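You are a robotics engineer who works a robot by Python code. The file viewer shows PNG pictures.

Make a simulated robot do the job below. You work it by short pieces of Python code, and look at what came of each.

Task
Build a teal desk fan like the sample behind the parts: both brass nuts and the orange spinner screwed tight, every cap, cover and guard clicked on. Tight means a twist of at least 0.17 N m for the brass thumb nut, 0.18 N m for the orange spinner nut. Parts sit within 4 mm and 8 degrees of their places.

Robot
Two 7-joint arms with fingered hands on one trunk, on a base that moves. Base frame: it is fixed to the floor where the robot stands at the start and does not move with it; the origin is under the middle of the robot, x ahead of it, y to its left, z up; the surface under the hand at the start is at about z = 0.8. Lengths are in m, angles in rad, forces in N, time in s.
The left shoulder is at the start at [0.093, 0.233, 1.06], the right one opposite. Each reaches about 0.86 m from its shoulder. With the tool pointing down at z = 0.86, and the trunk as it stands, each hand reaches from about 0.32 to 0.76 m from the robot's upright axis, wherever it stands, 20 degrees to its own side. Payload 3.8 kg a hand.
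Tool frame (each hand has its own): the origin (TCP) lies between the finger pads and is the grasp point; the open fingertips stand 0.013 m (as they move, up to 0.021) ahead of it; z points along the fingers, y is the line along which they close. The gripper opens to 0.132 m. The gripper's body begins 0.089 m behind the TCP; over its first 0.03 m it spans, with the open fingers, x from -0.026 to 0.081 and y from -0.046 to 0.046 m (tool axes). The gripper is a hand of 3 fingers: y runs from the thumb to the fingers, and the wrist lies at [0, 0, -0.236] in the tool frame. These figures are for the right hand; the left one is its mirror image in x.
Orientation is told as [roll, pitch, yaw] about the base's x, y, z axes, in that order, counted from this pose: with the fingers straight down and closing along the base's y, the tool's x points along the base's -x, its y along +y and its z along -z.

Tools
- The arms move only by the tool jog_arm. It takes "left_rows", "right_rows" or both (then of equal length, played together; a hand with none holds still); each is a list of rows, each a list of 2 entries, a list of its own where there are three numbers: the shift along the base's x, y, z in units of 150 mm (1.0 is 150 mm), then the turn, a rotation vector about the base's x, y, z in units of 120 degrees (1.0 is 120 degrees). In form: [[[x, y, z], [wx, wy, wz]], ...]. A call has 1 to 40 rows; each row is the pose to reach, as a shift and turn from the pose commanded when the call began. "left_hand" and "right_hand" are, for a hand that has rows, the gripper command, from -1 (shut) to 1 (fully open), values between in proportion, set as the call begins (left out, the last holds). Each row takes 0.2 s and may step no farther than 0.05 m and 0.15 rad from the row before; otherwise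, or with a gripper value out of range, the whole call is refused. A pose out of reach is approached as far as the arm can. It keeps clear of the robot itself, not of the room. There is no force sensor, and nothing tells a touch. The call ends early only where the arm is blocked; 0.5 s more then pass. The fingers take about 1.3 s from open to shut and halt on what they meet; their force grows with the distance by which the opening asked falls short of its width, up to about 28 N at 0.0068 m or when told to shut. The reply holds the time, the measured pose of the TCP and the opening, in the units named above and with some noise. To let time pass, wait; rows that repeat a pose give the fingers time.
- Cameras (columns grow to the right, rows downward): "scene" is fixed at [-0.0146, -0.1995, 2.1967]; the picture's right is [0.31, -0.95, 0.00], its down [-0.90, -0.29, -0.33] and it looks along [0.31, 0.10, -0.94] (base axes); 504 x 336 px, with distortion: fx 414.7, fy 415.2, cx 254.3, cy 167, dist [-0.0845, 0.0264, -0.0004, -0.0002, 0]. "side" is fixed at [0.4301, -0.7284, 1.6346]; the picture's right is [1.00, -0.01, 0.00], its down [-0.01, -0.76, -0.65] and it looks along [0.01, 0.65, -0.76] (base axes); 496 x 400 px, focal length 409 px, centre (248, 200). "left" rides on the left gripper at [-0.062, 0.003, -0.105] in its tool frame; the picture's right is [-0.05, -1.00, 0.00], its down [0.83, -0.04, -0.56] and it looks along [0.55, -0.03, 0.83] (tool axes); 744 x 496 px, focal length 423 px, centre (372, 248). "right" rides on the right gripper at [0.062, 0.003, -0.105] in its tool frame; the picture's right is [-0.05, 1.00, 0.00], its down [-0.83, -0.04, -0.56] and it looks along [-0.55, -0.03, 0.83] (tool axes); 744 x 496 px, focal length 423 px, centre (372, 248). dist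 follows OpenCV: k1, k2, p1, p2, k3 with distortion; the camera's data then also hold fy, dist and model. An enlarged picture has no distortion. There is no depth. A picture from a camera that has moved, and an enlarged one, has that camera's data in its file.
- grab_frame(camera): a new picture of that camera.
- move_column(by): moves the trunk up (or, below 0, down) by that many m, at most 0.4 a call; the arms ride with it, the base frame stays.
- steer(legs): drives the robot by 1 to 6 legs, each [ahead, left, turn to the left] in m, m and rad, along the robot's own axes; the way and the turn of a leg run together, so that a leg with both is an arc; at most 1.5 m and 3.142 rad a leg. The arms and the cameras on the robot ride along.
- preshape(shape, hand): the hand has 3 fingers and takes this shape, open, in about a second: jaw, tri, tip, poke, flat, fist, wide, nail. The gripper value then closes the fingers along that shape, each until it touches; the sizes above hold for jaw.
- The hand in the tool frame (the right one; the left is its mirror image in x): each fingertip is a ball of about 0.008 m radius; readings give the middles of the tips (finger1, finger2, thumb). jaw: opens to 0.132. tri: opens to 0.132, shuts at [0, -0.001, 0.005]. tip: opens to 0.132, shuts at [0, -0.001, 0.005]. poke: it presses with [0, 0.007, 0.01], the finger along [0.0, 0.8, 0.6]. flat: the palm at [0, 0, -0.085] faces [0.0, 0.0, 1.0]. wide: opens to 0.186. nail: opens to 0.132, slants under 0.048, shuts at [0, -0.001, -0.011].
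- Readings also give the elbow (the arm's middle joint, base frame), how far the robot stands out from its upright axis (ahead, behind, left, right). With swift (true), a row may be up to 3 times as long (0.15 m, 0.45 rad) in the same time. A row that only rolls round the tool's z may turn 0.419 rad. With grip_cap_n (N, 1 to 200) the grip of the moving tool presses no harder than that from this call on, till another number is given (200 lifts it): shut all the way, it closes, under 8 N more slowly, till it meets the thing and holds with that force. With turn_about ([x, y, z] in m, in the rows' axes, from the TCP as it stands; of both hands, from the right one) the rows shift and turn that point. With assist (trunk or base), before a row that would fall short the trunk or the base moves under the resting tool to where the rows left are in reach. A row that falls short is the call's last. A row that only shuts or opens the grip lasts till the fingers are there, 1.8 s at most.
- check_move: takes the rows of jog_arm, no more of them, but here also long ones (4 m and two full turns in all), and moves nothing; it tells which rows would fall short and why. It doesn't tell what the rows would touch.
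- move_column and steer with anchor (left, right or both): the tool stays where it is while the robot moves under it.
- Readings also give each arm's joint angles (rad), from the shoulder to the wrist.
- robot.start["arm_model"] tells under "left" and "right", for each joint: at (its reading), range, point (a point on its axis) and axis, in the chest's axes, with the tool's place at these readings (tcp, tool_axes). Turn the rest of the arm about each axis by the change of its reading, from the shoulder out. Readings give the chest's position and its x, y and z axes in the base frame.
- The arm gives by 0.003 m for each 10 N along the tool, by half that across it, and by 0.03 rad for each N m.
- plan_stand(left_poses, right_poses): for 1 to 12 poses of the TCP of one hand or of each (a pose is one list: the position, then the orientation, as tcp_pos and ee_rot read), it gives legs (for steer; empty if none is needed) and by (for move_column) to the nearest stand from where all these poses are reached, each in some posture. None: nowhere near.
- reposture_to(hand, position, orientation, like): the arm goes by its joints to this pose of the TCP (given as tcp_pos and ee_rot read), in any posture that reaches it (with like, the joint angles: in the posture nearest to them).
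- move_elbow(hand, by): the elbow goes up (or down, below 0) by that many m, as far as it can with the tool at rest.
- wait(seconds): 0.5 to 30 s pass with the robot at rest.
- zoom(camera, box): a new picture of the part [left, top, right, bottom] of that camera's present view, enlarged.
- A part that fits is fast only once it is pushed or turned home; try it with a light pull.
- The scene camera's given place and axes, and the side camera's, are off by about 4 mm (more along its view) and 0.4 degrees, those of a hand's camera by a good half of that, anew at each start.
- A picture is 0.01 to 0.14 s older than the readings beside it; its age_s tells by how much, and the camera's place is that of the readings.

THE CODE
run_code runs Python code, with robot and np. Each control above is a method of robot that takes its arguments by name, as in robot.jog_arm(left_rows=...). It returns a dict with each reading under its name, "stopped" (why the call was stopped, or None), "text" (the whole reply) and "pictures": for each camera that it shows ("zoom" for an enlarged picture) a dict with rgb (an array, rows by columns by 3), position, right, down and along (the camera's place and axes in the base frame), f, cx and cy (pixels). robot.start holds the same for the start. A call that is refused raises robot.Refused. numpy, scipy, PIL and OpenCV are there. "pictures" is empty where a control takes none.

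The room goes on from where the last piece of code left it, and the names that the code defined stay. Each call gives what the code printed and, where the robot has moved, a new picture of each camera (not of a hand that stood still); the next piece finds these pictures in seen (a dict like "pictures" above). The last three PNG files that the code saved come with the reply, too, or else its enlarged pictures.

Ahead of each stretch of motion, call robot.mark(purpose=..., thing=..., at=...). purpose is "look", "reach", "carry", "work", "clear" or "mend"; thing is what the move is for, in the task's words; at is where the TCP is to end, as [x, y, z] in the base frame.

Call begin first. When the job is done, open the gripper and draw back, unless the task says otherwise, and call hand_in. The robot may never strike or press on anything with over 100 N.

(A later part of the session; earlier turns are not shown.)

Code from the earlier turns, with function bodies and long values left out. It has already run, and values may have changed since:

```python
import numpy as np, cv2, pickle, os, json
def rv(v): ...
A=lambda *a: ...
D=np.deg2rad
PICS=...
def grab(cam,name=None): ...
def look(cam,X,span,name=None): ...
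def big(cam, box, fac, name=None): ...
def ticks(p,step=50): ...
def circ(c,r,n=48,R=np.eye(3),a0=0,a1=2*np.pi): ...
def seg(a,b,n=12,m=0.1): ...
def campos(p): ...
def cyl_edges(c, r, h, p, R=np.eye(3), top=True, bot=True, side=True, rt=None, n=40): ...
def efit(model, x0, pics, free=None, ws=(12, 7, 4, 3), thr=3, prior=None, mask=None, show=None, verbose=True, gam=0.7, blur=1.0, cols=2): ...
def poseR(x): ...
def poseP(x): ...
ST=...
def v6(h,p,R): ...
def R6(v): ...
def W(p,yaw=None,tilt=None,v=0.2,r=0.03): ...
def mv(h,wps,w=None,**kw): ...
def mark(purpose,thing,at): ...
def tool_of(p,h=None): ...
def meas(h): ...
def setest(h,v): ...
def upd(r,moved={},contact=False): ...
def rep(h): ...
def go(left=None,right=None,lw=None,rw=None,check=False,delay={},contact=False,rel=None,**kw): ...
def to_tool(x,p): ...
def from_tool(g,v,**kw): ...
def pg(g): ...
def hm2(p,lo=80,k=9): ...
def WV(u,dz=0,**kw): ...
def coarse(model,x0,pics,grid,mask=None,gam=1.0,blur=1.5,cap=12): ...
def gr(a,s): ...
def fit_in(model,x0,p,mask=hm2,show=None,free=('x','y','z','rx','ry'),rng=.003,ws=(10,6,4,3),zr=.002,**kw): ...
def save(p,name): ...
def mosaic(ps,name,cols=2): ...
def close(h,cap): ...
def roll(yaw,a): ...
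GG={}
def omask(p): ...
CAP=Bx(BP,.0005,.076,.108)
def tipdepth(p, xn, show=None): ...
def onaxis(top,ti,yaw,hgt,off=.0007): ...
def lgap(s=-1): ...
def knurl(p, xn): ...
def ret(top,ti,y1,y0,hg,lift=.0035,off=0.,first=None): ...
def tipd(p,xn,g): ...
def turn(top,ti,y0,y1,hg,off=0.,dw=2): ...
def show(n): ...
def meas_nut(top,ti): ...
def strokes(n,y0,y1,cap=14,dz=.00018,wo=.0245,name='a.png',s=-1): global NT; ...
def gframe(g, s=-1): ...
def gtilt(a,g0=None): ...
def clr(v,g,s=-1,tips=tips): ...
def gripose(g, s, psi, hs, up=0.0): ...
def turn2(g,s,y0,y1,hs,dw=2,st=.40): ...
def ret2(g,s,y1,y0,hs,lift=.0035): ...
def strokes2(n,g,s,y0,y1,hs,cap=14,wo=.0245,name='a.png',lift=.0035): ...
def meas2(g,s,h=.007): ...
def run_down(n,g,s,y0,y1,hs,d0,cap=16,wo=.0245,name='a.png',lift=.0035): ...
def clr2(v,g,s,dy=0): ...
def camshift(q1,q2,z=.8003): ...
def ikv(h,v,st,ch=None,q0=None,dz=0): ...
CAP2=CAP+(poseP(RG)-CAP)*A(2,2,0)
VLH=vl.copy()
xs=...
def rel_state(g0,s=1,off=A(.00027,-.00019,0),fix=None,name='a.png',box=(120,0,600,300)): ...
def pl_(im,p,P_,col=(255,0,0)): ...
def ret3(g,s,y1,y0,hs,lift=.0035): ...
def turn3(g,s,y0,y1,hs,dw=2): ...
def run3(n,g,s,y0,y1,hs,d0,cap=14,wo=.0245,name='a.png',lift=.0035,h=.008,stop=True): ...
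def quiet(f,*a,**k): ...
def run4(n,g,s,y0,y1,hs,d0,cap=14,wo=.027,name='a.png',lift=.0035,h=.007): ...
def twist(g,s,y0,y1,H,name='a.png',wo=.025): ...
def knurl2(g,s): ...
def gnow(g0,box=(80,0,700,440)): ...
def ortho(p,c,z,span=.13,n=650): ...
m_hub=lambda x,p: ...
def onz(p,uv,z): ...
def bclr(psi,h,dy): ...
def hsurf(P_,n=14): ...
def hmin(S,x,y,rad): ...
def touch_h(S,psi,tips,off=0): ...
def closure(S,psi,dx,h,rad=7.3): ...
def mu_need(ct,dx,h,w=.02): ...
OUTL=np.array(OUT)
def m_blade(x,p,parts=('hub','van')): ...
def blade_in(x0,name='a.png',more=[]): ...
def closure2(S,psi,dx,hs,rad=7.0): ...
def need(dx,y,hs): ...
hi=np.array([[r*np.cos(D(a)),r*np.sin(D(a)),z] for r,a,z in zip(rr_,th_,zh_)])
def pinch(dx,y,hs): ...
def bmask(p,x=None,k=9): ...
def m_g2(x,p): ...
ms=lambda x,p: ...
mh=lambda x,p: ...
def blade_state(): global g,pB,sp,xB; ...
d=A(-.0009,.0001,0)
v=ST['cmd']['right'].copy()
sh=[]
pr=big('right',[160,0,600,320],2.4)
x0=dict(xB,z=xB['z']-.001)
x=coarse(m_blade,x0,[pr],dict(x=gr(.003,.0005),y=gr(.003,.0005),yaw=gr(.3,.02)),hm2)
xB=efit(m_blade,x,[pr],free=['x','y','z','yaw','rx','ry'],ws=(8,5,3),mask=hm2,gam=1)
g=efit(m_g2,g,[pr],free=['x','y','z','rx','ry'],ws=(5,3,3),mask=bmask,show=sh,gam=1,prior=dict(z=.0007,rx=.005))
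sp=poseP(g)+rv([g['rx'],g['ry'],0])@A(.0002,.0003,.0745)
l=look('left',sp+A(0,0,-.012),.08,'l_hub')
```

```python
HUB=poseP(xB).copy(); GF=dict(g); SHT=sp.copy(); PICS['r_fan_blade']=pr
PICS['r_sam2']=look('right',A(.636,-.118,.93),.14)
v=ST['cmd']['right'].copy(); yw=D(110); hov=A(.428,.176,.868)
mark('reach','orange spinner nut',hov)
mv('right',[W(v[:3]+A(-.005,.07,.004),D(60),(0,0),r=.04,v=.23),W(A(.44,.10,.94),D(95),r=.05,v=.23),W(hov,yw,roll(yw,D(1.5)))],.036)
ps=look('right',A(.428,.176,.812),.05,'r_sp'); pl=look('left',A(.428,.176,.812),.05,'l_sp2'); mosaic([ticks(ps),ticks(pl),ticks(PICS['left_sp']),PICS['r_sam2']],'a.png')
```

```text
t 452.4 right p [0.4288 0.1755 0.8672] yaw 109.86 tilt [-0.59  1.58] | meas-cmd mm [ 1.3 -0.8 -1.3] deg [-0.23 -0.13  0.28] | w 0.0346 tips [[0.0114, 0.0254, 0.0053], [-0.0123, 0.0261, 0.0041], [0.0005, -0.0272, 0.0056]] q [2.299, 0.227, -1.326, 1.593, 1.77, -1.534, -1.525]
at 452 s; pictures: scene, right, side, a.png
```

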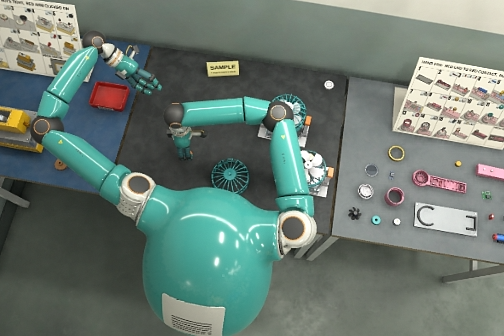

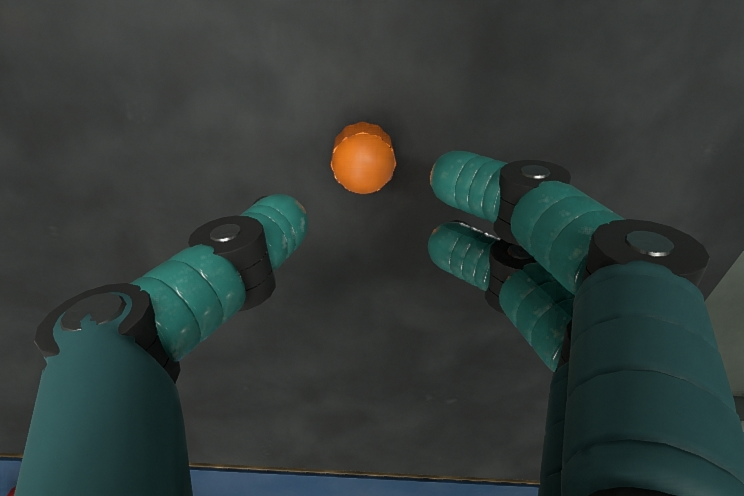

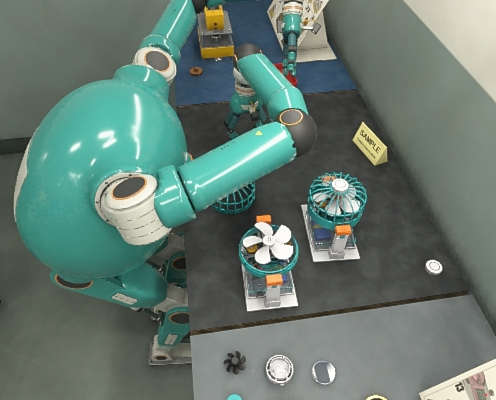

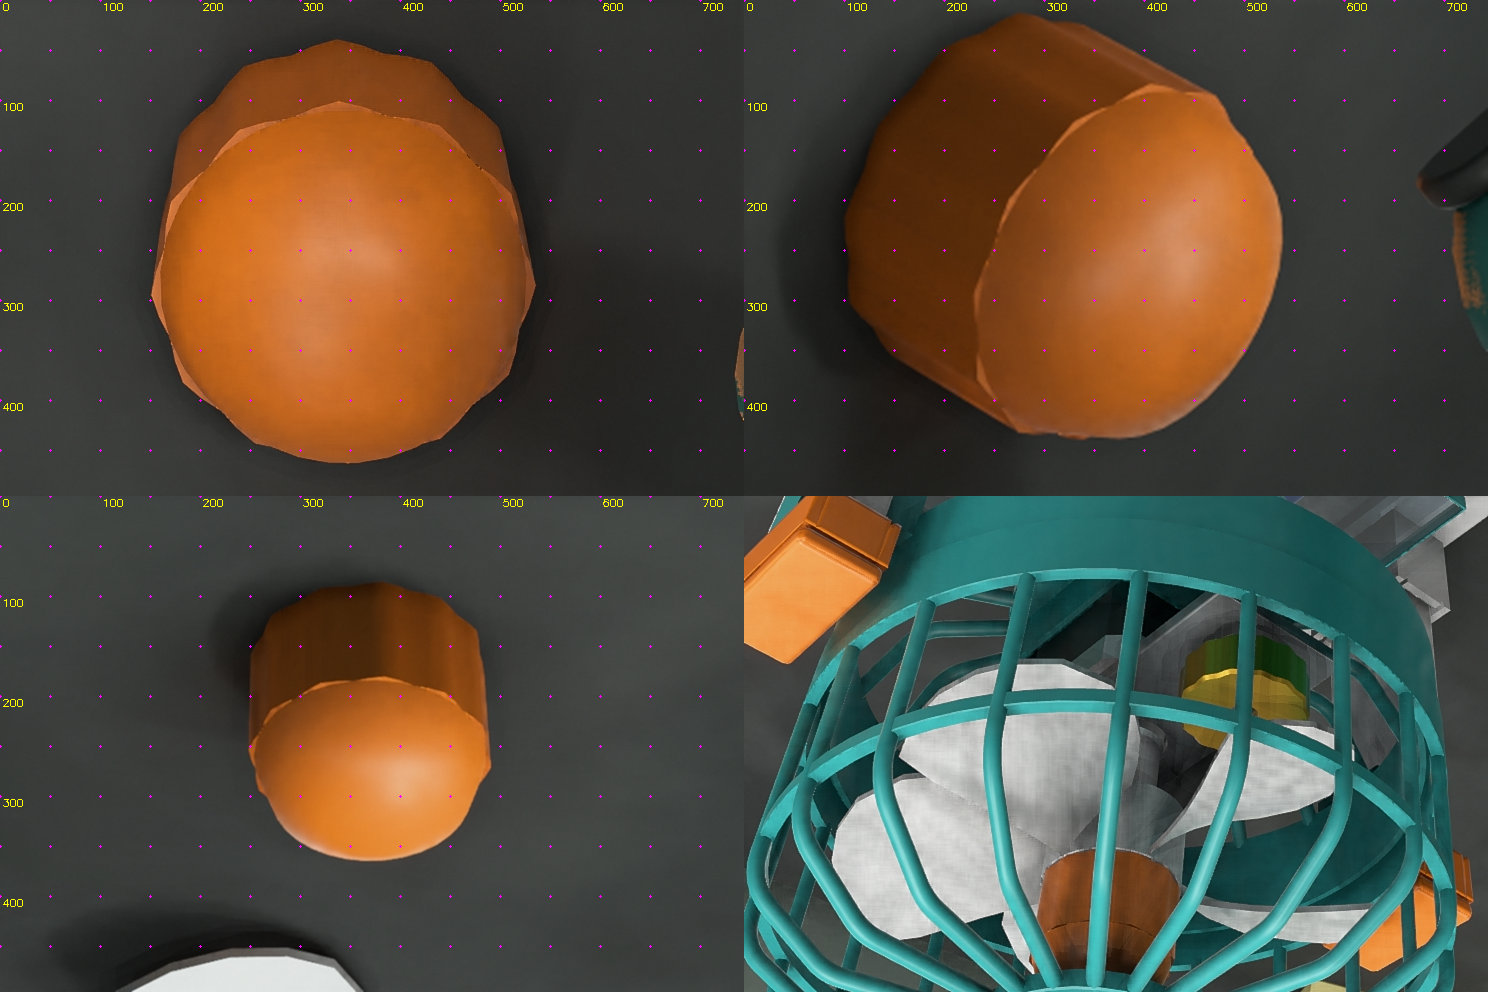

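```python
SPD=dict(h=.013,r1=.0128,r0=.0121)
def m_sp(x,p,parts=('top','bot')):
    R=poseR(x); c=poseP(x); g=lambda k:x.get(k,SPD[k]); an=np.arange(25)*np.pi/12; rr=np.where(np.arange(25)%2==0,g('r1'),g('r0'))
    V=np.c_[rr*np.cos(an),rr*np.sin(an),0*an]; o=[]; cp=R.T@(campos(p)-c); ac=np.arctan2(cp[1],cp[0]); el=np.arctan2(cp[2]-g('h'),np.hypot(*cp[:2]))
    vis=p.setdefault('_vis',{}).setdefault('sp',[np.cos((an[i]+an[i+1])/2-ac) for i in range(24)])
    for i in range(24):
        if 'top' in parts and vis[i]>(-.55 if el>1 else -.1): o.append(seg(c+R@(V[i]+A(0,0,g('h'))),c+R@(V[i+1]+A(0,0,g('h'))),3,.2))
        if 'bot' in parts and vis[i]>.45: o.append(seg(c+R@V[i],c+R@V[i+1],3,.2))
    return o
c0=onz(ps,(343,287),.8133); print(c0); sh=[]
x0=dict(x=c0[0],y=c0[1],z=.8003,yaw=0,**SPD)
x=coarse(m_sp,x0,[ps],dict(x=gr(.001,.0002),y=gr(.001,.0002),z=gr(.001,.0005),yaw=gr(.26,.04))); ps['_vis']={}
xS=efit(m_sp,x,[ps],free=['x','y','yaw','h','r1','r0'],ws=(8,5,3),gam=1,show=sh,thr=1.5)
x=coarse(m_sp,xS,[pl],dict(x=gr(.003,.0002),y=gr(.003,.0002))); pl['_vis']={}
xS2=efit(m_sp,x,[pl],free=['x','y','yaw','h','r1','r0'],ws=(8,5,3),gam=1,show=sh,thr=1.5); mosaic(sh,'a.png')
```

```text
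[0.4293 0.1787 0.8133]
{'x': 0.42926, 'y': 0.17859, 'z': 0.8013, 'yaw': -0.21683, 'h': 0.0128, 'r1': 0.01295, 'r0': 0.01232} med res 0.38 px, inl 0.97 n 72 sd [0.02 0.03 4.22 0.1  0.03 0.03]
{'x': 0.42859, 'y': 0.17809, 'z': 0.8013, 'yaw': -0.21986, 'h': 0.0129, 'r1': 0.01303, 'r0': 0.01242} med res 0.37 px, inl 0.97 n 60 sd [0.04 0.05 6.34 0.04 0.06 0.04]
at 452 s; pictures: a.png
```

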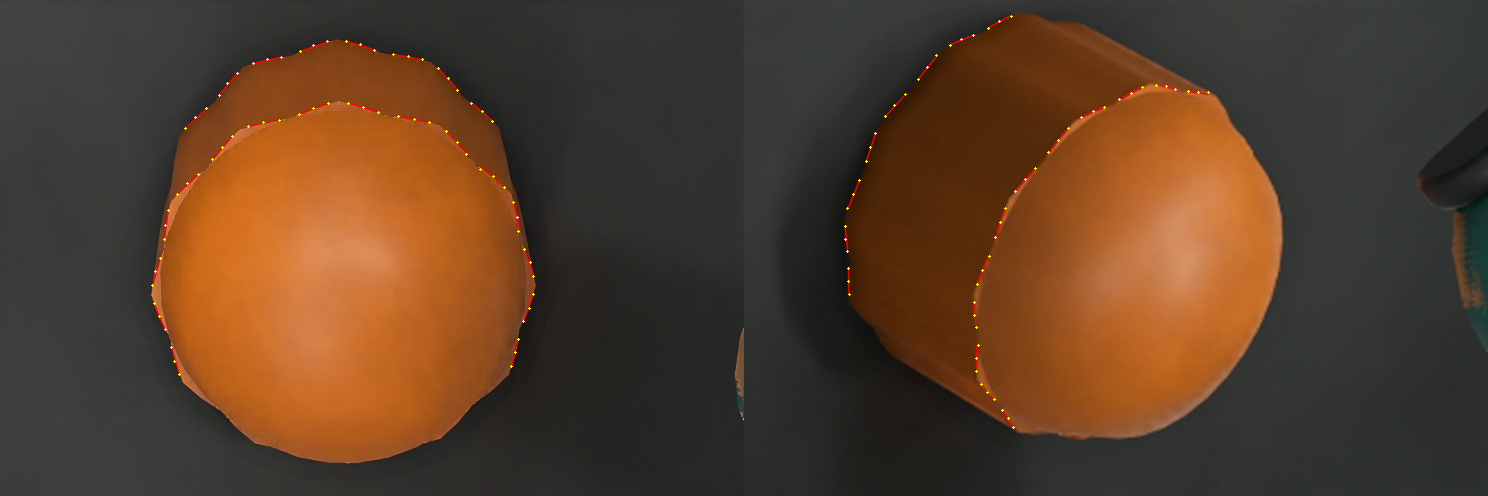

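```python
import os,inspect,glob
a=big('side',[60,20,496,330],3,'s_now'); save(a,'a.png')
save(grab('right'),'b.png'); save(look('left',SHT,0.2),'c.png')
```

```text
at 452 s; pictures: a.png, b.png, c.png
```

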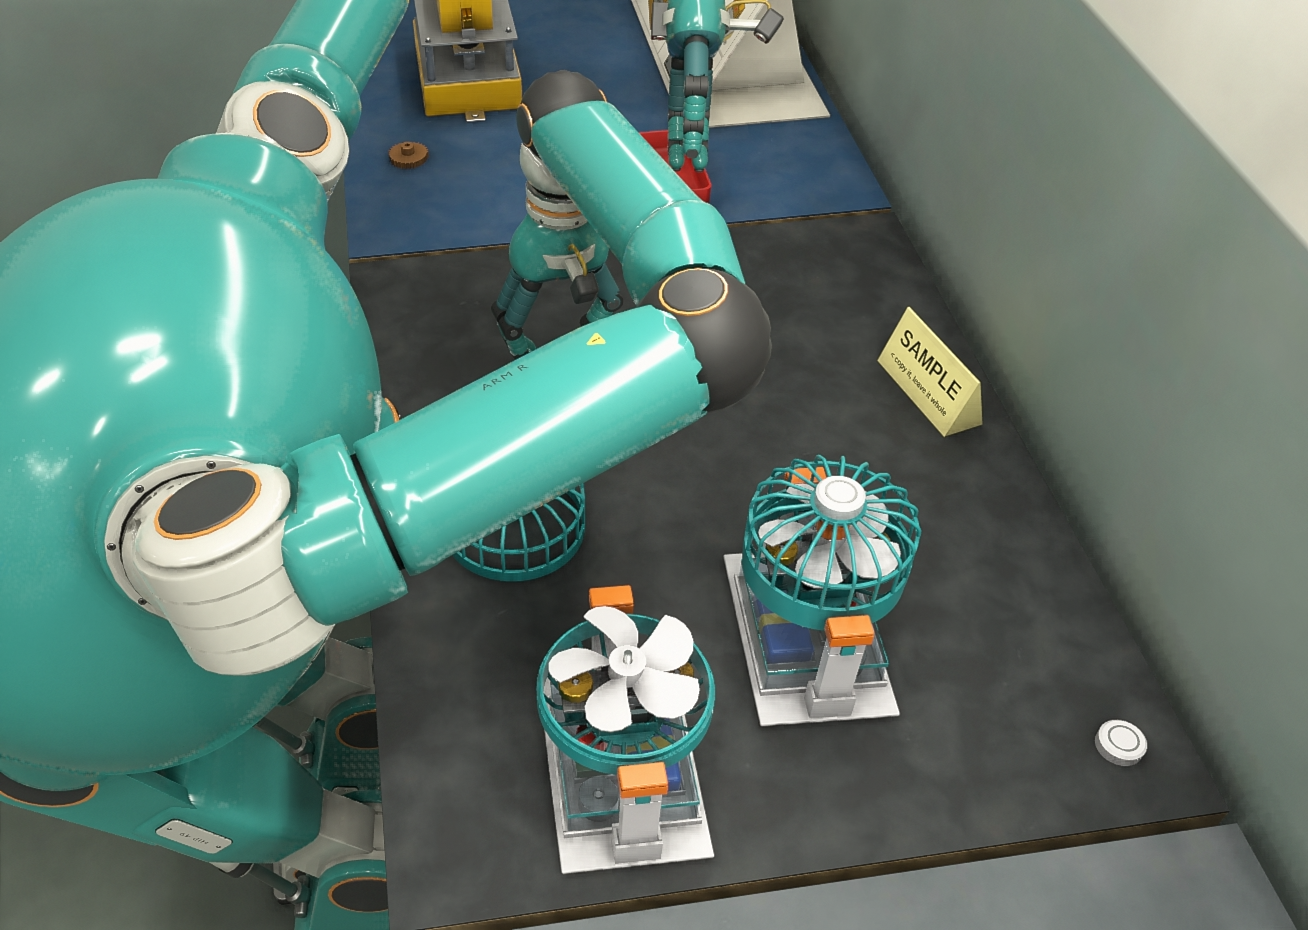

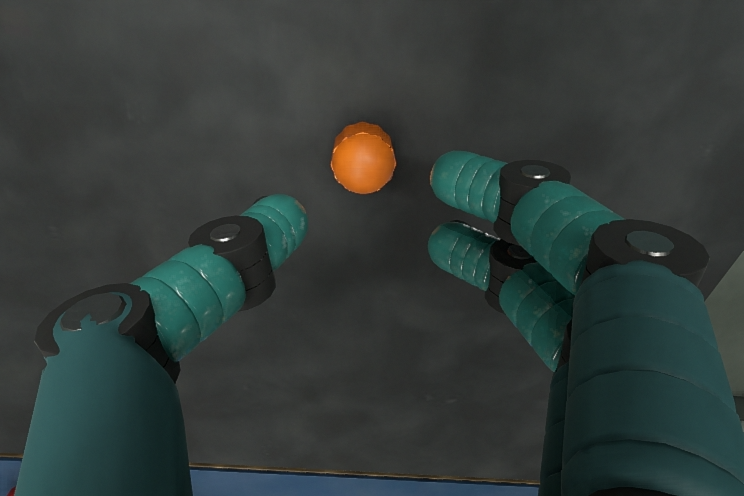

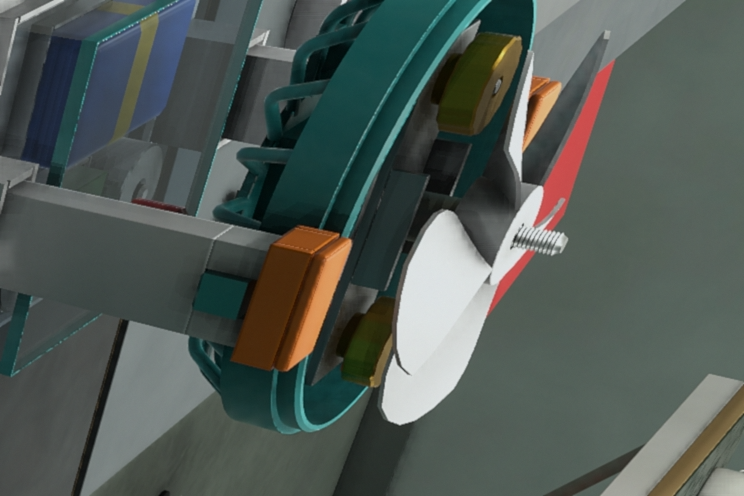

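```python
for k,g in GG.items():
    try: print(k,end=' '); pg(g)
    except Exception as e: print(k,g)
print(hi); print(OUTL*1000)
print(SHT,HUB,GF,CAP,CAP2,VLH)
rep('right'); rep('left')
p=look('right',A(.4293,.1786,.808),.06,'r_sp2'); save(p,'a.png')
p=look('left',SHT-A(0,0,.005),.035,'l_sh'); save(p,'b.png')
```

```text
left in hand mm [-0.09 -1.61 14.63] axis tilt deg [-0.65  2.23] x-axis [-0.9999 -0.012   0.0109]
right in hand mm [ 9.17  2.2  13.14] axis tilt deg [ 1.97 -0.74] x-axis [ 0.3606 -0.9324  0.0244]
[[ -3.6922 -12.4647  14.6   ]
 [ -5.0865 -18.7213  14.3   ]
 [ -6.3018 -26.0486  14.    ]
 [ -7.3069 -33.5127  13.6   ]
 [ -7.9897 -40.7236  13.1   ]
 [ -8.5754 -48.1422  12.6   ]]
[[ -3.7158 -12.5078  14.9135]
 [ -8.5466 -48.1889  12.6153]
 [-15.5647 -49.9044  10.6027]
 [-22.3782 -49.052    9.2742]
 [-28.567  -45.7163   6.8977]
 [-32.9857 -40.5723   5.3235]
 [-35.4467 -33.7058   3.385 ]
 [-34.52   -23.0938   2.2826]
 [-30.3483 -15.8905   2.2902]
 [-24.457  -10.8936   2.0648]
 [-17.9423  -7.3153   1.782 ]
 [-12.1996  -4.7939   1.8532]]
[ 0.476  -0.239   0.9465] [ 0.4753 -0.239   0.9217] {'x': np.float64(0.47523228928541567), 'y': np.float64(-0.23978792960091133), 'z': np.float64(0.8720250153229677), 'yaw': np.float64(1.6879103163823799), 'rx': np.float64(-0.006258754374119467), 'ry': np.float64(0.007504679209631229)} [ 0.4651 -0.1651  0.9125] [ 0.4845 -0.3177  0.9125] [ 0.4665 -0.141   0.8947 -0.0542 -0.7497  0.0413]
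t 452.4 right p [0.4288 0.1755 0.8672] yaw 109.86 tilt [-0.59  1.58] | meas-cmd mm [ 1.3 -0.8 -1.3] deg [-0.23 -0.13  0.28] | w 0.0346 tips [[0.0114, 0.0254, 0.0053], [-0.0123, 0.0261, 0.0041], [0.0005, -0.0272, 0.0056]] q [2.299, 0.227, -1.326, 1.593, 1.77, -1.534, -1.525]
t 452.4 left p [0.5601 0.3296 0.9792] yaw -3.20 tilt [-42.93   2.42] | meas-cmd mm [ 0.1 -0.3 -0.6] deg [-0.07  0.02  0.03] | w 0.044 tips [[-0.0123, 0.0297, 0.0048], [0.0125, 0.0299, 0.0056], [-0.0001, -0.0298, 0.0046]] q [1.618, 1.719, -0.922, 1.56, -0.641, 1.573, -1.377]
at 452 s; pictures: a.png, b.png
```

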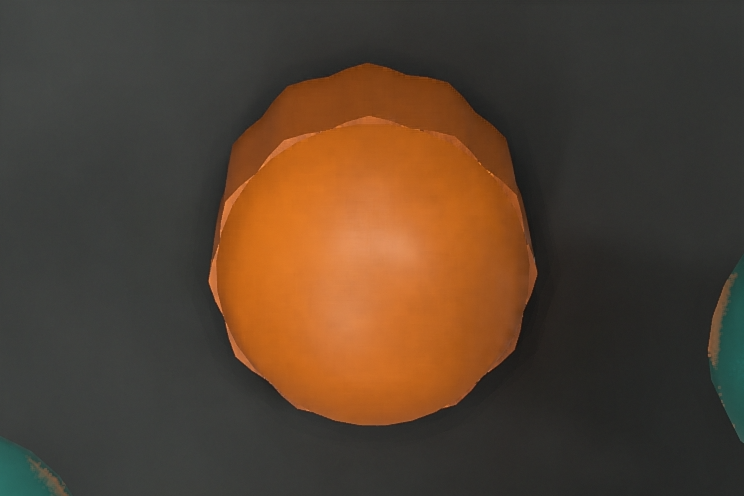

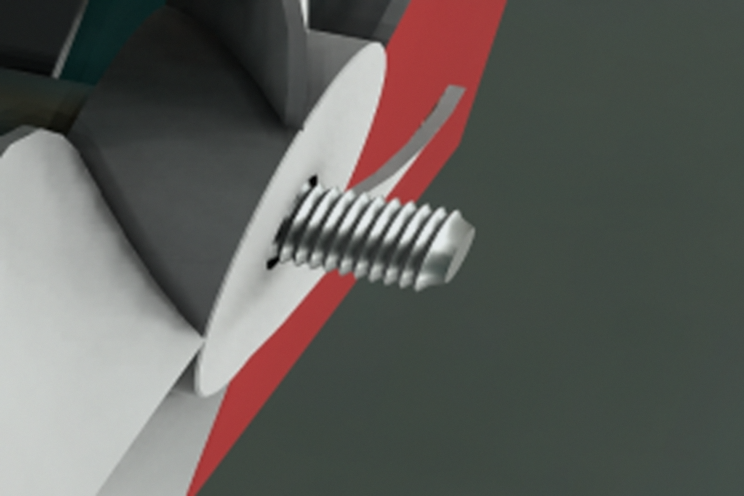

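```python
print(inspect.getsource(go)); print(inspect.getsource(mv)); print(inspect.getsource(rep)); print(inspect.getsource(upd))
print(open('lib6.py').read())
for k in range(4):
    p=grab('right'); tp,R=tool_of(p); print(tp, np.degrees(v6('right',tp,R)[3:]))
```

```text
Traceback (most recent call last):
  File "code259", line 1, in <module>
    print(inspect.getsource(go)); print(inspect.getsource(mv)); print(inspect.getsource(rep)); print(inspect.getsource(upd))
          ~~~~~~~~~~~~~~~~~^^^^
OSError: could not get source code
at 452 s; pictures: none, as the robot has not moved
```

```python
import dis
c=[k for k,v in globals().items() if isinstance(v,str) and 'def go(' in v]
print(c)
for k in c: print(globals()[k][:5000]); print('-----')
print(ST['cmd'],ST['est'],ST['err'],ST['con'])
print(os.listdir('.'))
```

```text
[]
{'right': array([ 0.4288,  0.1755,  0.8672,  1.9175, -0.0103,  0.0275]), 'left': array([ 0.5601,  0.3296,  0.9792, -0.0558, -0.7493,  0.0422])} {'right': array([ 0.4288,  0.1755,  0.8672,  1.9175, -0.0103,  0.0275]), 'left': array([ 0.5601,  0.3296,  0.9792, -0.0558, -0.7493,  0.0422])} {'left': array([ 0.0001, -0.0003, -0.0006, -0.0012,  0.0003,  0.0006]), 'right': array([ 0.0013, -0.0008, -0.0013, -0.004 , -0.0023,  0.0049])} {'left': False, 'right': False}
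['now.json', '.link', 'lib9.py', 'lib3.py', '.new', 'a.png', 'lib4.py', '.mark', 'lib8.py', 'c.png', '.shown', 'lib6.py', 'lib0.py', 'lib2.py', 'printed.txt', 'lib5.py', 'lib7.py', 'pics', 'lib1.py', 'b.png']
at 452 s; pictures: none, as the robot has not moved
```

```python
import io,contextlib
def brief(f):
    out=[];line=None
    for i in dis.get_instructions(f):
        ln=i.positions.lineno
        if ln!=line: out.append('\n%s:'%ln); line=ln
        if i.opname.startswith(('LOAD','STORE','COMPARE','BINARY_OP','CONTAINS','IS_OP')) : out.append(('=' if i.opname.startswith('STORE') else '')+str(i.argrepr).replace(' + NULL|self','').replace(' + NULL',''))
        elif 'JUMP_IF' in i.opname: out.append('?'+i.opname.split('_')[-1][0])
    print(' '.join(out))
brief(upd); brief(go); brief(meas); brief(setest)
```

```text
15: 
16: r ST 'r' = ST 'log' append r items k v =k, v k 'pictures' bool(!=) ?T k, v =v =k 
17: ('left', 'right') =h 
18: r 'pictures' get h ?T robot grab_frame h ('camera',) 'pictures' h =c 
19: dict c None ('rgb',) ST 'cam' h = 
20: moved get h 0 0.004 bool(>) ?F ST 'pairs' h append np array r, h '_tcp_pos' + RofE r, h '_ee_rot' + ST 'cam' h 
21: meas h =m, m ST 'cmd' h - =e, e ST setdefault 'err' h = 
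22: np linalg norm e None 3 0.0028 > ?T np linalg norm e 3 None 0.02 > =bigerr 
23: contact True  ?T contact, h == ?T h, moved  ?F ST get 'con' get h =con 
24: bool con ST setdefault 'con' h = 
25: moved get h 0 100 bool(>) ?F m ST 'cmd' h = setest h, m 
26: con ?T bigerr ?F setest h, m 
28: moved get h 0 =d, d 0.002 bool(<) ?F 0 min 0.6 0.2 d 2.5 * + =al 
29: ST 'cmd' h al, e * A 1 1 1 1 1 1 * + ST 'cmd' h = setest h ST 'cmd' h 
30: ST 'est' h 3 ST 'yaw' h = 
17: 
31: r 'stopped' ?F print 'STOPPED' r 'stopped' 
32: r 
None: 
16: =v =k

36: 
37: =paths =v0 
38: 'left' left 'right' right =h, w 
39: w ?N 
40: ST 'cmd' h copy v0, h = 
41: isinstance w np ndarray ?F w len w ?F plan v0, h w v0, h None paths, h = 
42: delay get h ?T np vstack np tile v0, h delay, h 1 paths, h paths, h = 
38: 
43: max <code object <genexpr> at 0x7f79b89d6030, file "<string>", line 43> paths values =n =a 
44: paths =h 
45: np vstack paths, h np tile paths, h -1 n len paths, h - 1 paths, h = rows_of v0, h paths, h a, h '_rows' + = 
44: 
46: check ?F 
47: print n 'rows:' robot check_move () a 'text' paths 
48: lw ?N gcmd lw a 'left_hand' = 
49: rw ?N gcmd rw a 'right_hand' = 
50: robot jog_arm () a kw =r =moved 
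51: paths =h 
52: paths, h -1 v0, h - =d np linalg norm d None 3 0.1 np linalg norm d 3 None * + moved h = 
53: paths, h -1 copy ST 'cmd' h = paths, h -1 3 ST 'yaw' h = 
51: 
54: upd r moved contact 
55: paths =h rep h 
56: r

8: 
9: ST 'r' =r 0.5 v6 h tool_raw ST 'cam' h h v6 h np array r, h '_tcp_pos' + RofE r, h '_ee_rot' + + *

10: 
11: v copy ST setdefault 'est' h = MNT h =Rm, tm rawRT ST 'cam' h =Rc, tc R6 v =R 
12: np r_ Rc T v None 3 R, tm @ + tc - @ Rot from_matrix Rc T R @ Rm @ as_rotvec DP pkey dict ST 'cam' h h ('cam',) =
at 452 s; pictures: none, as the robot has not moved
```

```python
SPD.update(h=.0128,r1=.01295,r0=.01232)
yw=D(110); top=A(.4292,.1786,.8003)
v=onaxis(top,roll(yw,D(1.5)),yw,.0136,.0012); print(v, ST['cmd']['right'])
mark('reach','orange spinner nut',v)
r=mv('right',[WV(v,.012,v=.12,r=.008),WV(v,v=.04)])
p=look('right',top+A(0,0,.008),.08); save(p,'a.png')
x=efit(m_sp,dict(xS),[p],free=['x','y','yaw'],ws=(8,5,3),mask=hm2,show='b.png'); pg(to_tool(x,p))
```

```text
[ 0.4307  0.1791  0.8139  1.9199 -0.009   0.0246] [ 0.4288  0.1755  0.8672  1.9175 -0.0103  0.0275]
t 453.7 right p [0.4308 0.1799 0.8143] yaw 110.03 tilt [-0.53  1.31] | meas-cmd mm [0.4 2.4 1.2] deg [ 0.09 -0.04 -0.3 ] | w 0.0346 tips [[0.0114, 0.0254, 0.0053], [-0.0123, 0.0261, 0.0041], [-0.0003, -0.0267, 0.0038]] q [2.238, 0.188, -1.41, 1.585, 1.689, -1.457, -1.527]
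{'x': 0.42996, 'y': 0.17702, 'z': 0.8013, 'yaw': -0.22442, 'h': 0.0128, 'r1': 0.01295, 'r0': 0.01232} med res 0.46 px, inl 0.85 n 61 sd [0.04 0.03 8.47]
in hand mm [ 2.44  1.47 13.01] axis tilt deg [0.05 1.41] x-axis [ 0.543  -0.8395 -0.0202]
at 454 s; pictures: scene, right, side, a.png, b.png
```

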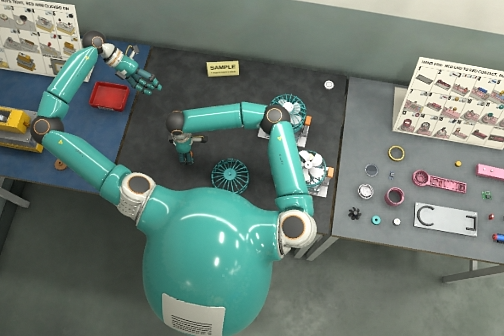

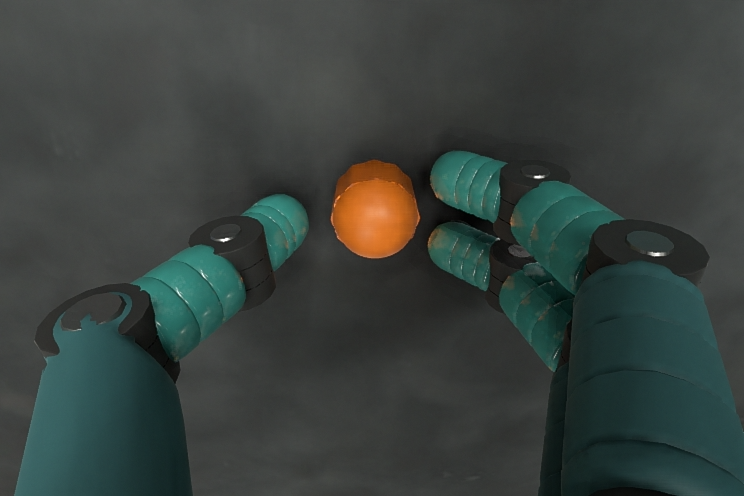

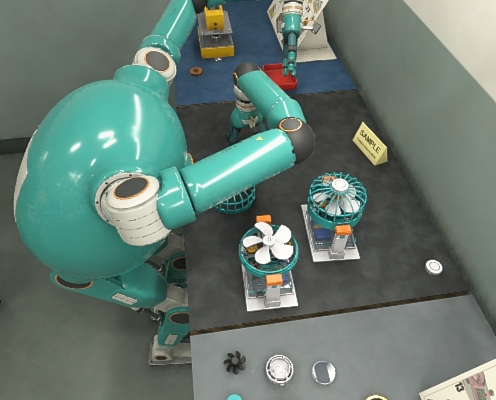

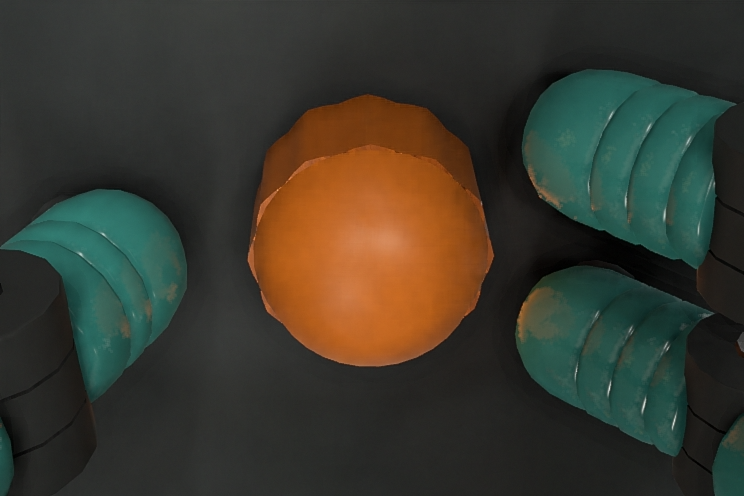

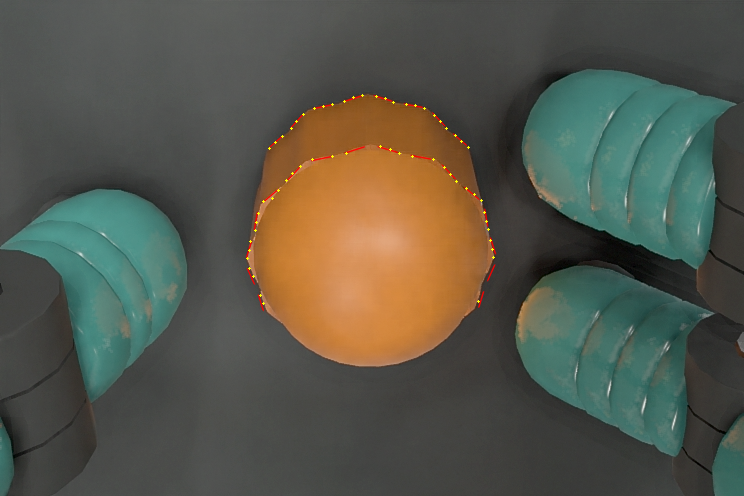

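```python
x=efit(m_sp,dict(x),[p],free=['x','y','z','yaw'],ws=(4,3),mask=hm2); g=to_tool(x,p); pg(g)
u=ST['cmd']['right'].copy(); R=R6(u)
v=u.copy(); v[:3]+=R[:,0]*.0021; v[2]=u[2]-.0003
r=mv('right',v[None])
r=close('right',18)
p=look('right',top+A(0,0,.008),.08); save(p,'a.png')
x=fit_in(m_sp,dict(x),p,free=('x','y','z','yaw'),show='b.png'); pg(to_tool(x,p))
```

```text
{'x': 0.42971, 'y': 0.17773, 'z': 0.79938, 'yaw': -0.22326, 'h': 0.0128, 'r1': 0.01295, 'r0': 0.01232} med res 0.27 px, inl 0.94 n 72 sd [0.04 0.09 0.22 6.03]
in hand mm [ 1.69  1.41 14.92] axis tilt deg [0.05 1.41] x-axis [ 0.542  -0.8401 -0.0202]
t 454.4 right p [0.4316 0.1781 0.8141] yaw 110.06 tilt [-0.51  1.26] | meas-cmd mm [0.5 0.8 0.5] deg [ 0.15  0.08 -0.22] | w 0.0368 tips [[0.0114, 0.0254, 0.0053], [-0.0123, 0.0261, 0.0041], [0.0006, -0.0276, 0.0028]] q [2.234, 0.197, -1.41, 1.595, 1.688, -1.456, -1.527]
t 456.1 right p [0.4316 0.1781 0.8141] yaw 110.06 tilt [-0.51  1.26] | meas-cmd mm [0.7 0.6 1.4] deg [-0.    0.03 -0.22] | w 0.0166 tips [[0.0119, 0.0126, 0.0055], [-0.012, 0.0142, 0.0045], [0.0008, -0.0196, 0.0037]] q [2.234, 0.197, -1.41, 1.593, 1.686, -1.456, -1.525]
{'x': 0.43269, 'y': 0.17826, 'z': 0.80023, 'yaw': -0.30209, 'h': 0.0128, 'r1': 0.01295, 'r0': 0.01232} med res 0.45 px, inl 0.94 n 63 sd [0.05 0.12 0.26 9.43]
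in hand mm [ 0.23 -1.37 13.8 ] axis tilt deg [0.05 1.36] x-axis [ 0.607  -0.7945 -0.0184]
at 456 s; pictures: scene, right, side, a.png, b.png
```

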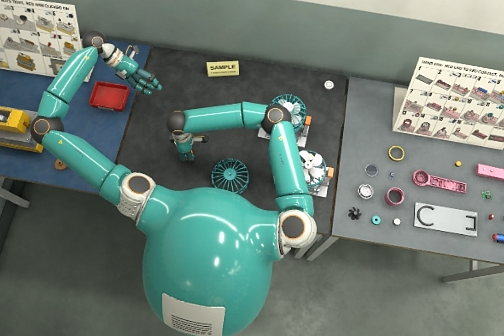

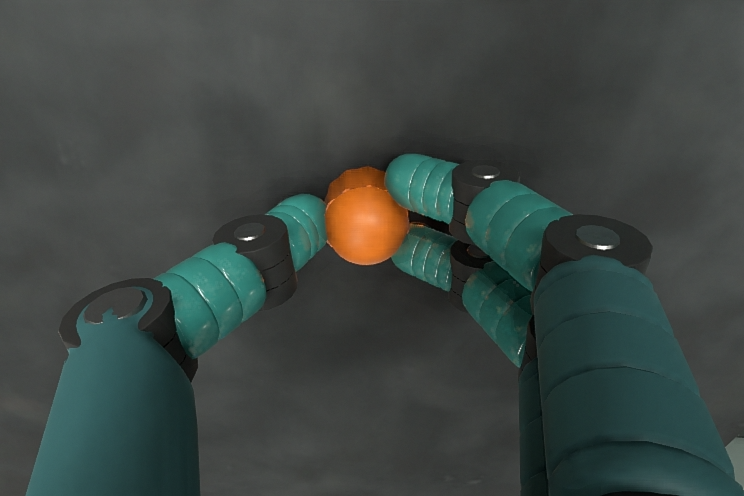

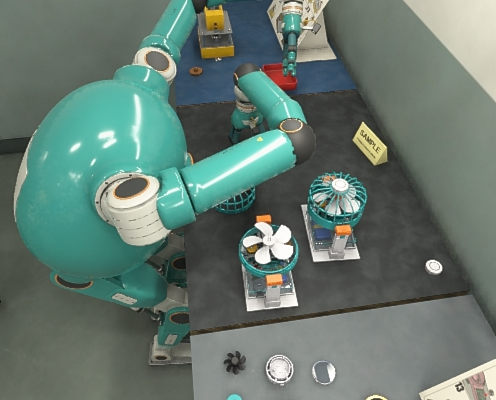

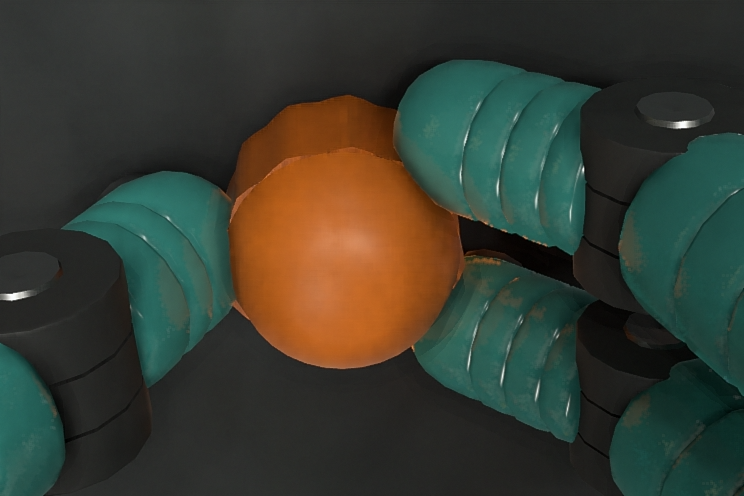

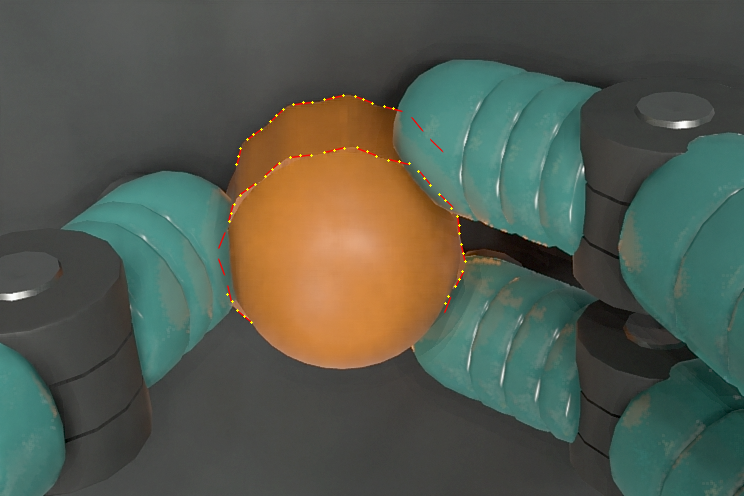

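```python
GG['right']=to_tool(x,p); u=ST['cmd']['right'].copy()
SHT=A(.476,-.2387,.9458)
yw=D(155); vh=onaxis(SHT+A(0,0,.026),roll(yw,D(1.4)),yw,.0138,-.0013); print(vh)
wr=[W(u[:3]+A(0,0,.02),v=.12,r=.015),W(A(.44,.10,.93),D(120),v=.24,r=.06),W(A(.465,-.10,.99),D(145),v=.24,r=.06),WV(vh,v=.2)]
VL2=VLH.copy(); VL2[:2]+=A(.001,.002)
wl=[W(A(.49,-.04,.97),v=.24,r=.06),WV(VL2,.013,v=.15)]
P=go(left=wl,right=wr,delay={'left':6},check=True)
for a,b in zip(P['left'],P['right']): print(a[:3].round(3),b[:3].round(3),np.degrees(b[3]).round(),np.linalg.norm(a[:3]-b[:3]).round(3))
```

```text
[ 0.4756 -0.2396  0.9856  2.7053 -0.0221  0.0103]
21 rows: every row is in reach
left fingertips at the last pose, as now bent (base frame): [[0.48, -0.121, 0.884], [0.456, -0.12, 0.884], [0.466, -0.164, 0.926]]
right fingertips at the last pose, as now bent (base frame): [[0.48, -0.256, 0.98], [0.458, -0.247, 0.981], [0.483, -0.221, 0.981]]
[0.56  0.33  0.979] [0.432 0.178 0.821] 110.0 0.254
[0.56  0.33  0.979] [0.432 0.172 0.84 ] 111.0 0.246
[0.56  0.33  0.979] [0.435 0.151 0.867] 114.0 0.245
[0.56  0.33  0.979] [0.438 0.121 0.902] 117.0 0.254
[0.56  0.33  0.979] [0.442 0.083 0.93 ] 122.0 0.278
[0.56  0.33  0.979] [0.448 0.039 0.948] 128.0 0.313
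[0.559 0.323 0.979] [ 0.453 -0.006  0.962] 133.0 0.346
[0.555 0.304 0.979] [ 0.459 -0.052  0.975] 139.0 0.369
[0.549 0.272 0.978] [ 0.464 -0.096  0.985] 144.0 0.378
[0.541 0.229 0.977] [ 0.468 -0.138  0.988] 148.0 0.374
[0.532 0.184 0.976] [ 0.471 -0.178  0.988] 151.0 0.367
[0.524 0.138 0.974] [ 0.474 -0.212  0.986] 153.0 0.354
[0.515 0.093 0.973] [ 0.475 -0.233  0.986] 155.0 0.329
[0.507 0.048 0.972] [ 0.476 -0.24   0.986] 155.0 0.289
[0.498 0.003 0.971] [ 0.476 -0.24   0.986] 155.0 0.244
[ 0.49  -0.036  0.963] [ 0.476 -0.24   0.986] 155.0 0.205
[ 0.484 -0.068  0.951] [ 0.476 -0.24   0.986] 155.0 0.175
[ 0.478 -0.094  0.936] [ 0.476 -0.24   0.986] 155.0 0.154
[ 0.472 -0.117  0.921] [ 0.476 -0.24   0.986] 155.0 0.138
[ 0.469 -0.134  0.911] [ 0.476 -0.24   0.986] 155.0 0.13
[ 0.467 -0.139  0.908] [ 0.476 -0.24   0.986] 155.0 0.128
at 456 s; pictures: scene, side
```

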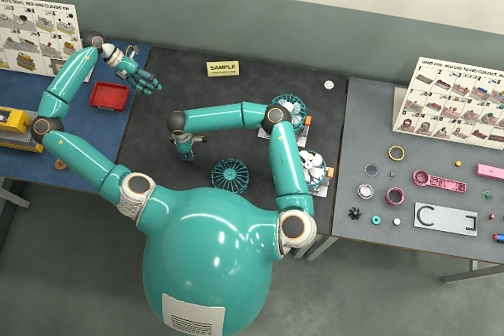

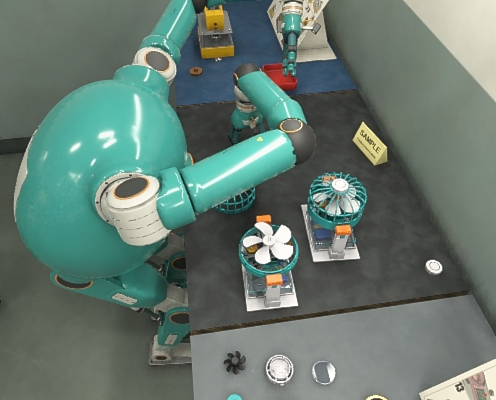

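```python
mark('carry','orange spinner nut',vh)
r=go(left=wl,right=wr,delay={'left':6})
pr=look('right',SHT+A(0,0,.012),.09,'r_sp3'); pl=look('left',SHT+A(0,0,.015),.11,'l_sp3')
save(pr,'a.png'); save(pl,'b.png')
```

```text
t 460.8 left p [ 0.4695 -0.1376  0.9105] yaw -3.22 tilt [-42.88   2.52] | meas-cmd mm [2.  1.4 2.8] deg [-0.12  0.08  0.15] | w 0.044 tips [[-0.0123, 0.0297, 0.0048], [0.0125, 0.0299, 0.0056], [-0.0001, -0.0298, 0.0046]] q [2.063, 0.791, -1.262, 2.154, -1.553, 0.827, 0.127]
t 460.8 right p [ 0.4758 -0.2404  0.9854] yaw 154.96 tilt [-1.21  0.75] | meas-cmd mm [ 0.4 -1.3 -0.3] deg [-0.07  0.09  0.26] | w 0.0171 tips [[0.0119, 0.0126, 0.0055], [-0.012, 0.0128, 0.0053], [0.0002, -0.0191, 0.0053]] q [1.955, 1.613, -0.763, 2.339, 2.168, -1.843, -2.848]
at 461 s; pictures: scene, right, left, side, a.png, b.png
```

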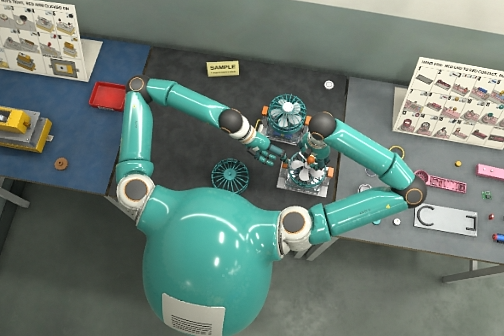

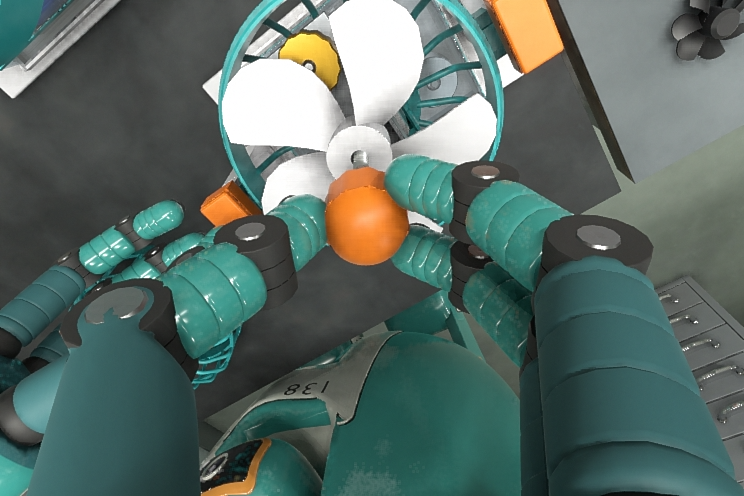

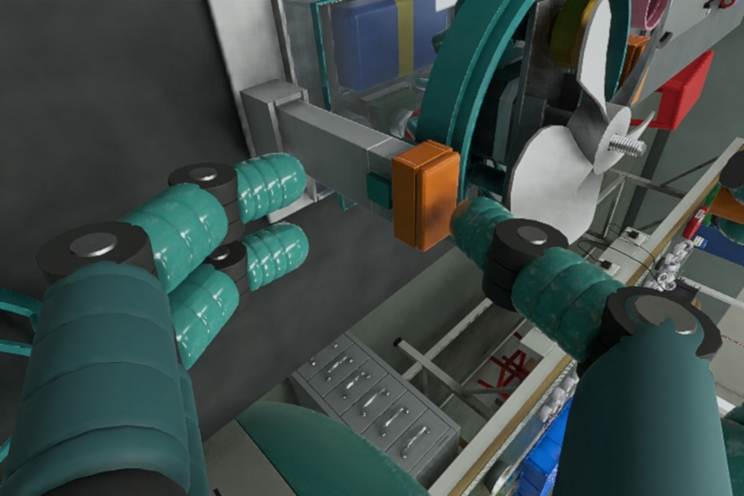

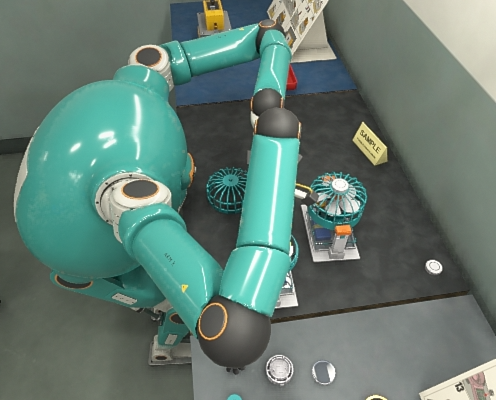

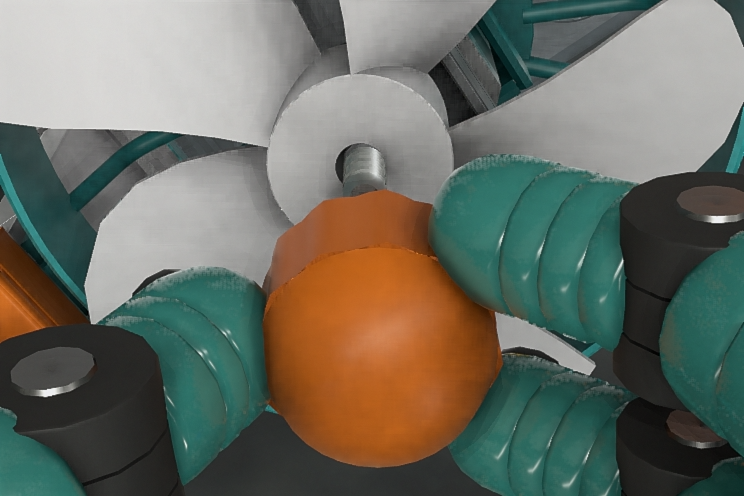

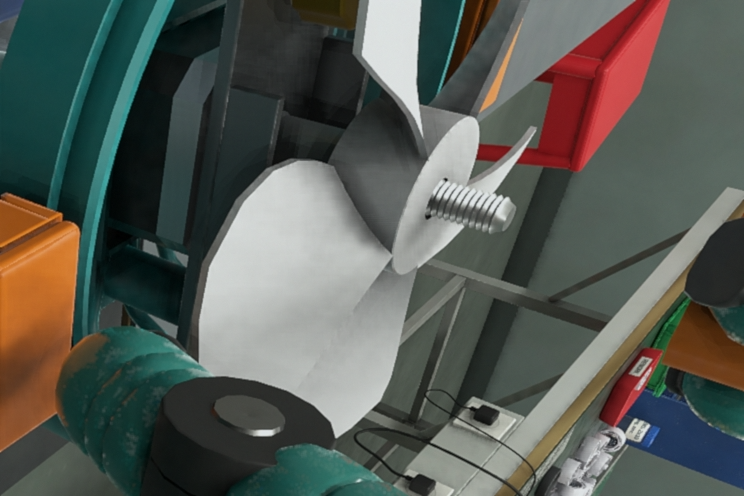

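```python
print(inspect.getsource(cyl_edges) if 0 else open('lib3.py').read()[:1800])
pr=look('right',SHT+A(0,0,.010),.06,'r_sp3'); pl=look('left',SHT+A(0,0,-.004),.05,'l_sp3')
x0=from_tool(GG['right'],ST['cmd']['right']); sh=[]
xs=fit_in(m_sp,x0,pr,free=('x','y','z','yaw','rx','ry'),show=sh,prior=dict(rx=.03,ry=.03,z=.001)); pg(to_tool(xs,pr))
def m_hub(x,p):
    R=poseR(x); c=poseP(x); return [circ(c,.0127,60,R)]
def omask(p):
    h=cv2.cvtColor(cv2.GaussianBlur(p['rgb'],(0,0),1.5),cv2.COLOR_RGB2HSV); m=((h[...,1]>90)).astype(np.uint8)
    return cv2.dilate(m,np.ones((9,9)))>0
xh0=dict(x=.476,y=-.2387,z=.9355,yaw=0,rx=0,ry=0)
xh=fit_in(m_hub,xh0,pr,mask=omask,free=('x','y','z'),show=sh,gam=1.5)
xhl=fit_in(m_hub,xh0,pl,mask=None,free=('x','y','z','rx','ry'),show=sh,gam=1.,rng=.004)
mosaic([ticks(q) for q in sh],'a.png')
```

```text
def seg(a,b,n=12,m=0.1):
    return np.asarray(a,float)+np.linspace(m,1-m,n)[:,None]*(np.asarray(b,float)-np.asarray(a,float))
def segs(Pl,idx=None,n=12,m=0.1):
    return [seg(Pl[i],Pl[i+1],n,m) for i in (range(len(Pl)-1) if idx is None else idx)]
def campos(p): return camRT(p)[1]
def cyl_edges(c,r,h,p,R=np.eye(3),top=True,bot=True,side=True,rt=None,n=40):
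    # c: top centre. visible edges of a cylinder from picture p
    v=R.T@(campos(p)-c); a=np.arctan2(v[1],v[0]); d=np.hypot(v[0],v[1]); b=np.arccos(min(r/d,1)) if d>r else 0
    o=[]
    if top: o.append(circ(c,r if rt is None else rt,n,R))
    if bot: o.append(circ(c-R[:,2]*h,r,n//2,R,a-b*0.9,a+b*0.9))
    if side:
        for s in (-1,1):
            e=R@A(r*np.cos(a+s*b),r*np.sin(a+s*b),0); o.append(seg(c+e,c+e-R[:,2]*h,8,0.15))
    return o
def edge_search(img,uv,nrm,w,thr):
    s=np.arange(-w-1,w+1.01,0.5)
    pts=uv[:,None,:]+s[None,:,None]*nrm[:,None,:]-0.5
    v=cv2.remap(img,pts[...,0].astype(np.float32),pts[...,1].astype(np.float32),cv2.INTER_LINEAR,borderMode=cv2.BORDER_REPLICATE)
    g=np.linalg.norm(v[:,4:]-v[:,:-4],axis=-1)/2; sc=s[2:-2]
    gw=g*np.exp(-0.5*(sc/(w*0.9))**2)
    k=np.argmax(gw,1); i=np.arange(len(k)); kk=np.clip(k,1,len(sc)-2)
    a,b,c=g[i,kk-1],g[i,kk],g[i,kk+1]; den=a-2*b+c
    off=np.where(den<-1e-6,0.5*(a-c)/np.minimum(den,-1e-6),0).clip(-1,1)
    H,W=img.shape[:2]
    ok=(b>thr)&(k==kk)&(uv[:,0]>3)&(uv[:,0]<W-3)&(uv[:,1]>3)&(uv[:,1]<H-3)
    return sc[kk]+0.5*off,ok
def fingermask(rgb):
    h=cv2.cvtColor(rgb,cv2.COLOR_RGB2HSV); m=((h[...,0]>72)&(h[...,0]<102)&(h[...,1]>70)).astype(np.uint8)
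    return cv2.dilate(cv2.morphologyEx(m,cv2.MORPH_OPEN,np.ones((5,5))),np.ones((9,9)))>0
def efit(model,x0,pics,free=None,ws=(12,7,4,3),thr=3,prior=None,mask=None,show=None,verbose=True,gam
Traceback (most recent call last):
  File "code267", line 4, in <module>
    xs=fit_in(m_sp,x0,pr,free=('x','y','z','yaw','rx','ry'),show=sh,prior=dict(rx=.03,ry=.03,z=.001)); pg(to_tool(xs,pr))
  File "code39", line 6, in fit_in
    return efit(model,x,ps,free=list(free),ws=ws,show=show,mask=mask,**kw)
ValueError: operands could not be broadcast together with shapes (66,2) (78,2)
at 461 s; pictures: 2347_zoom.png, 2349_zoom.png
```

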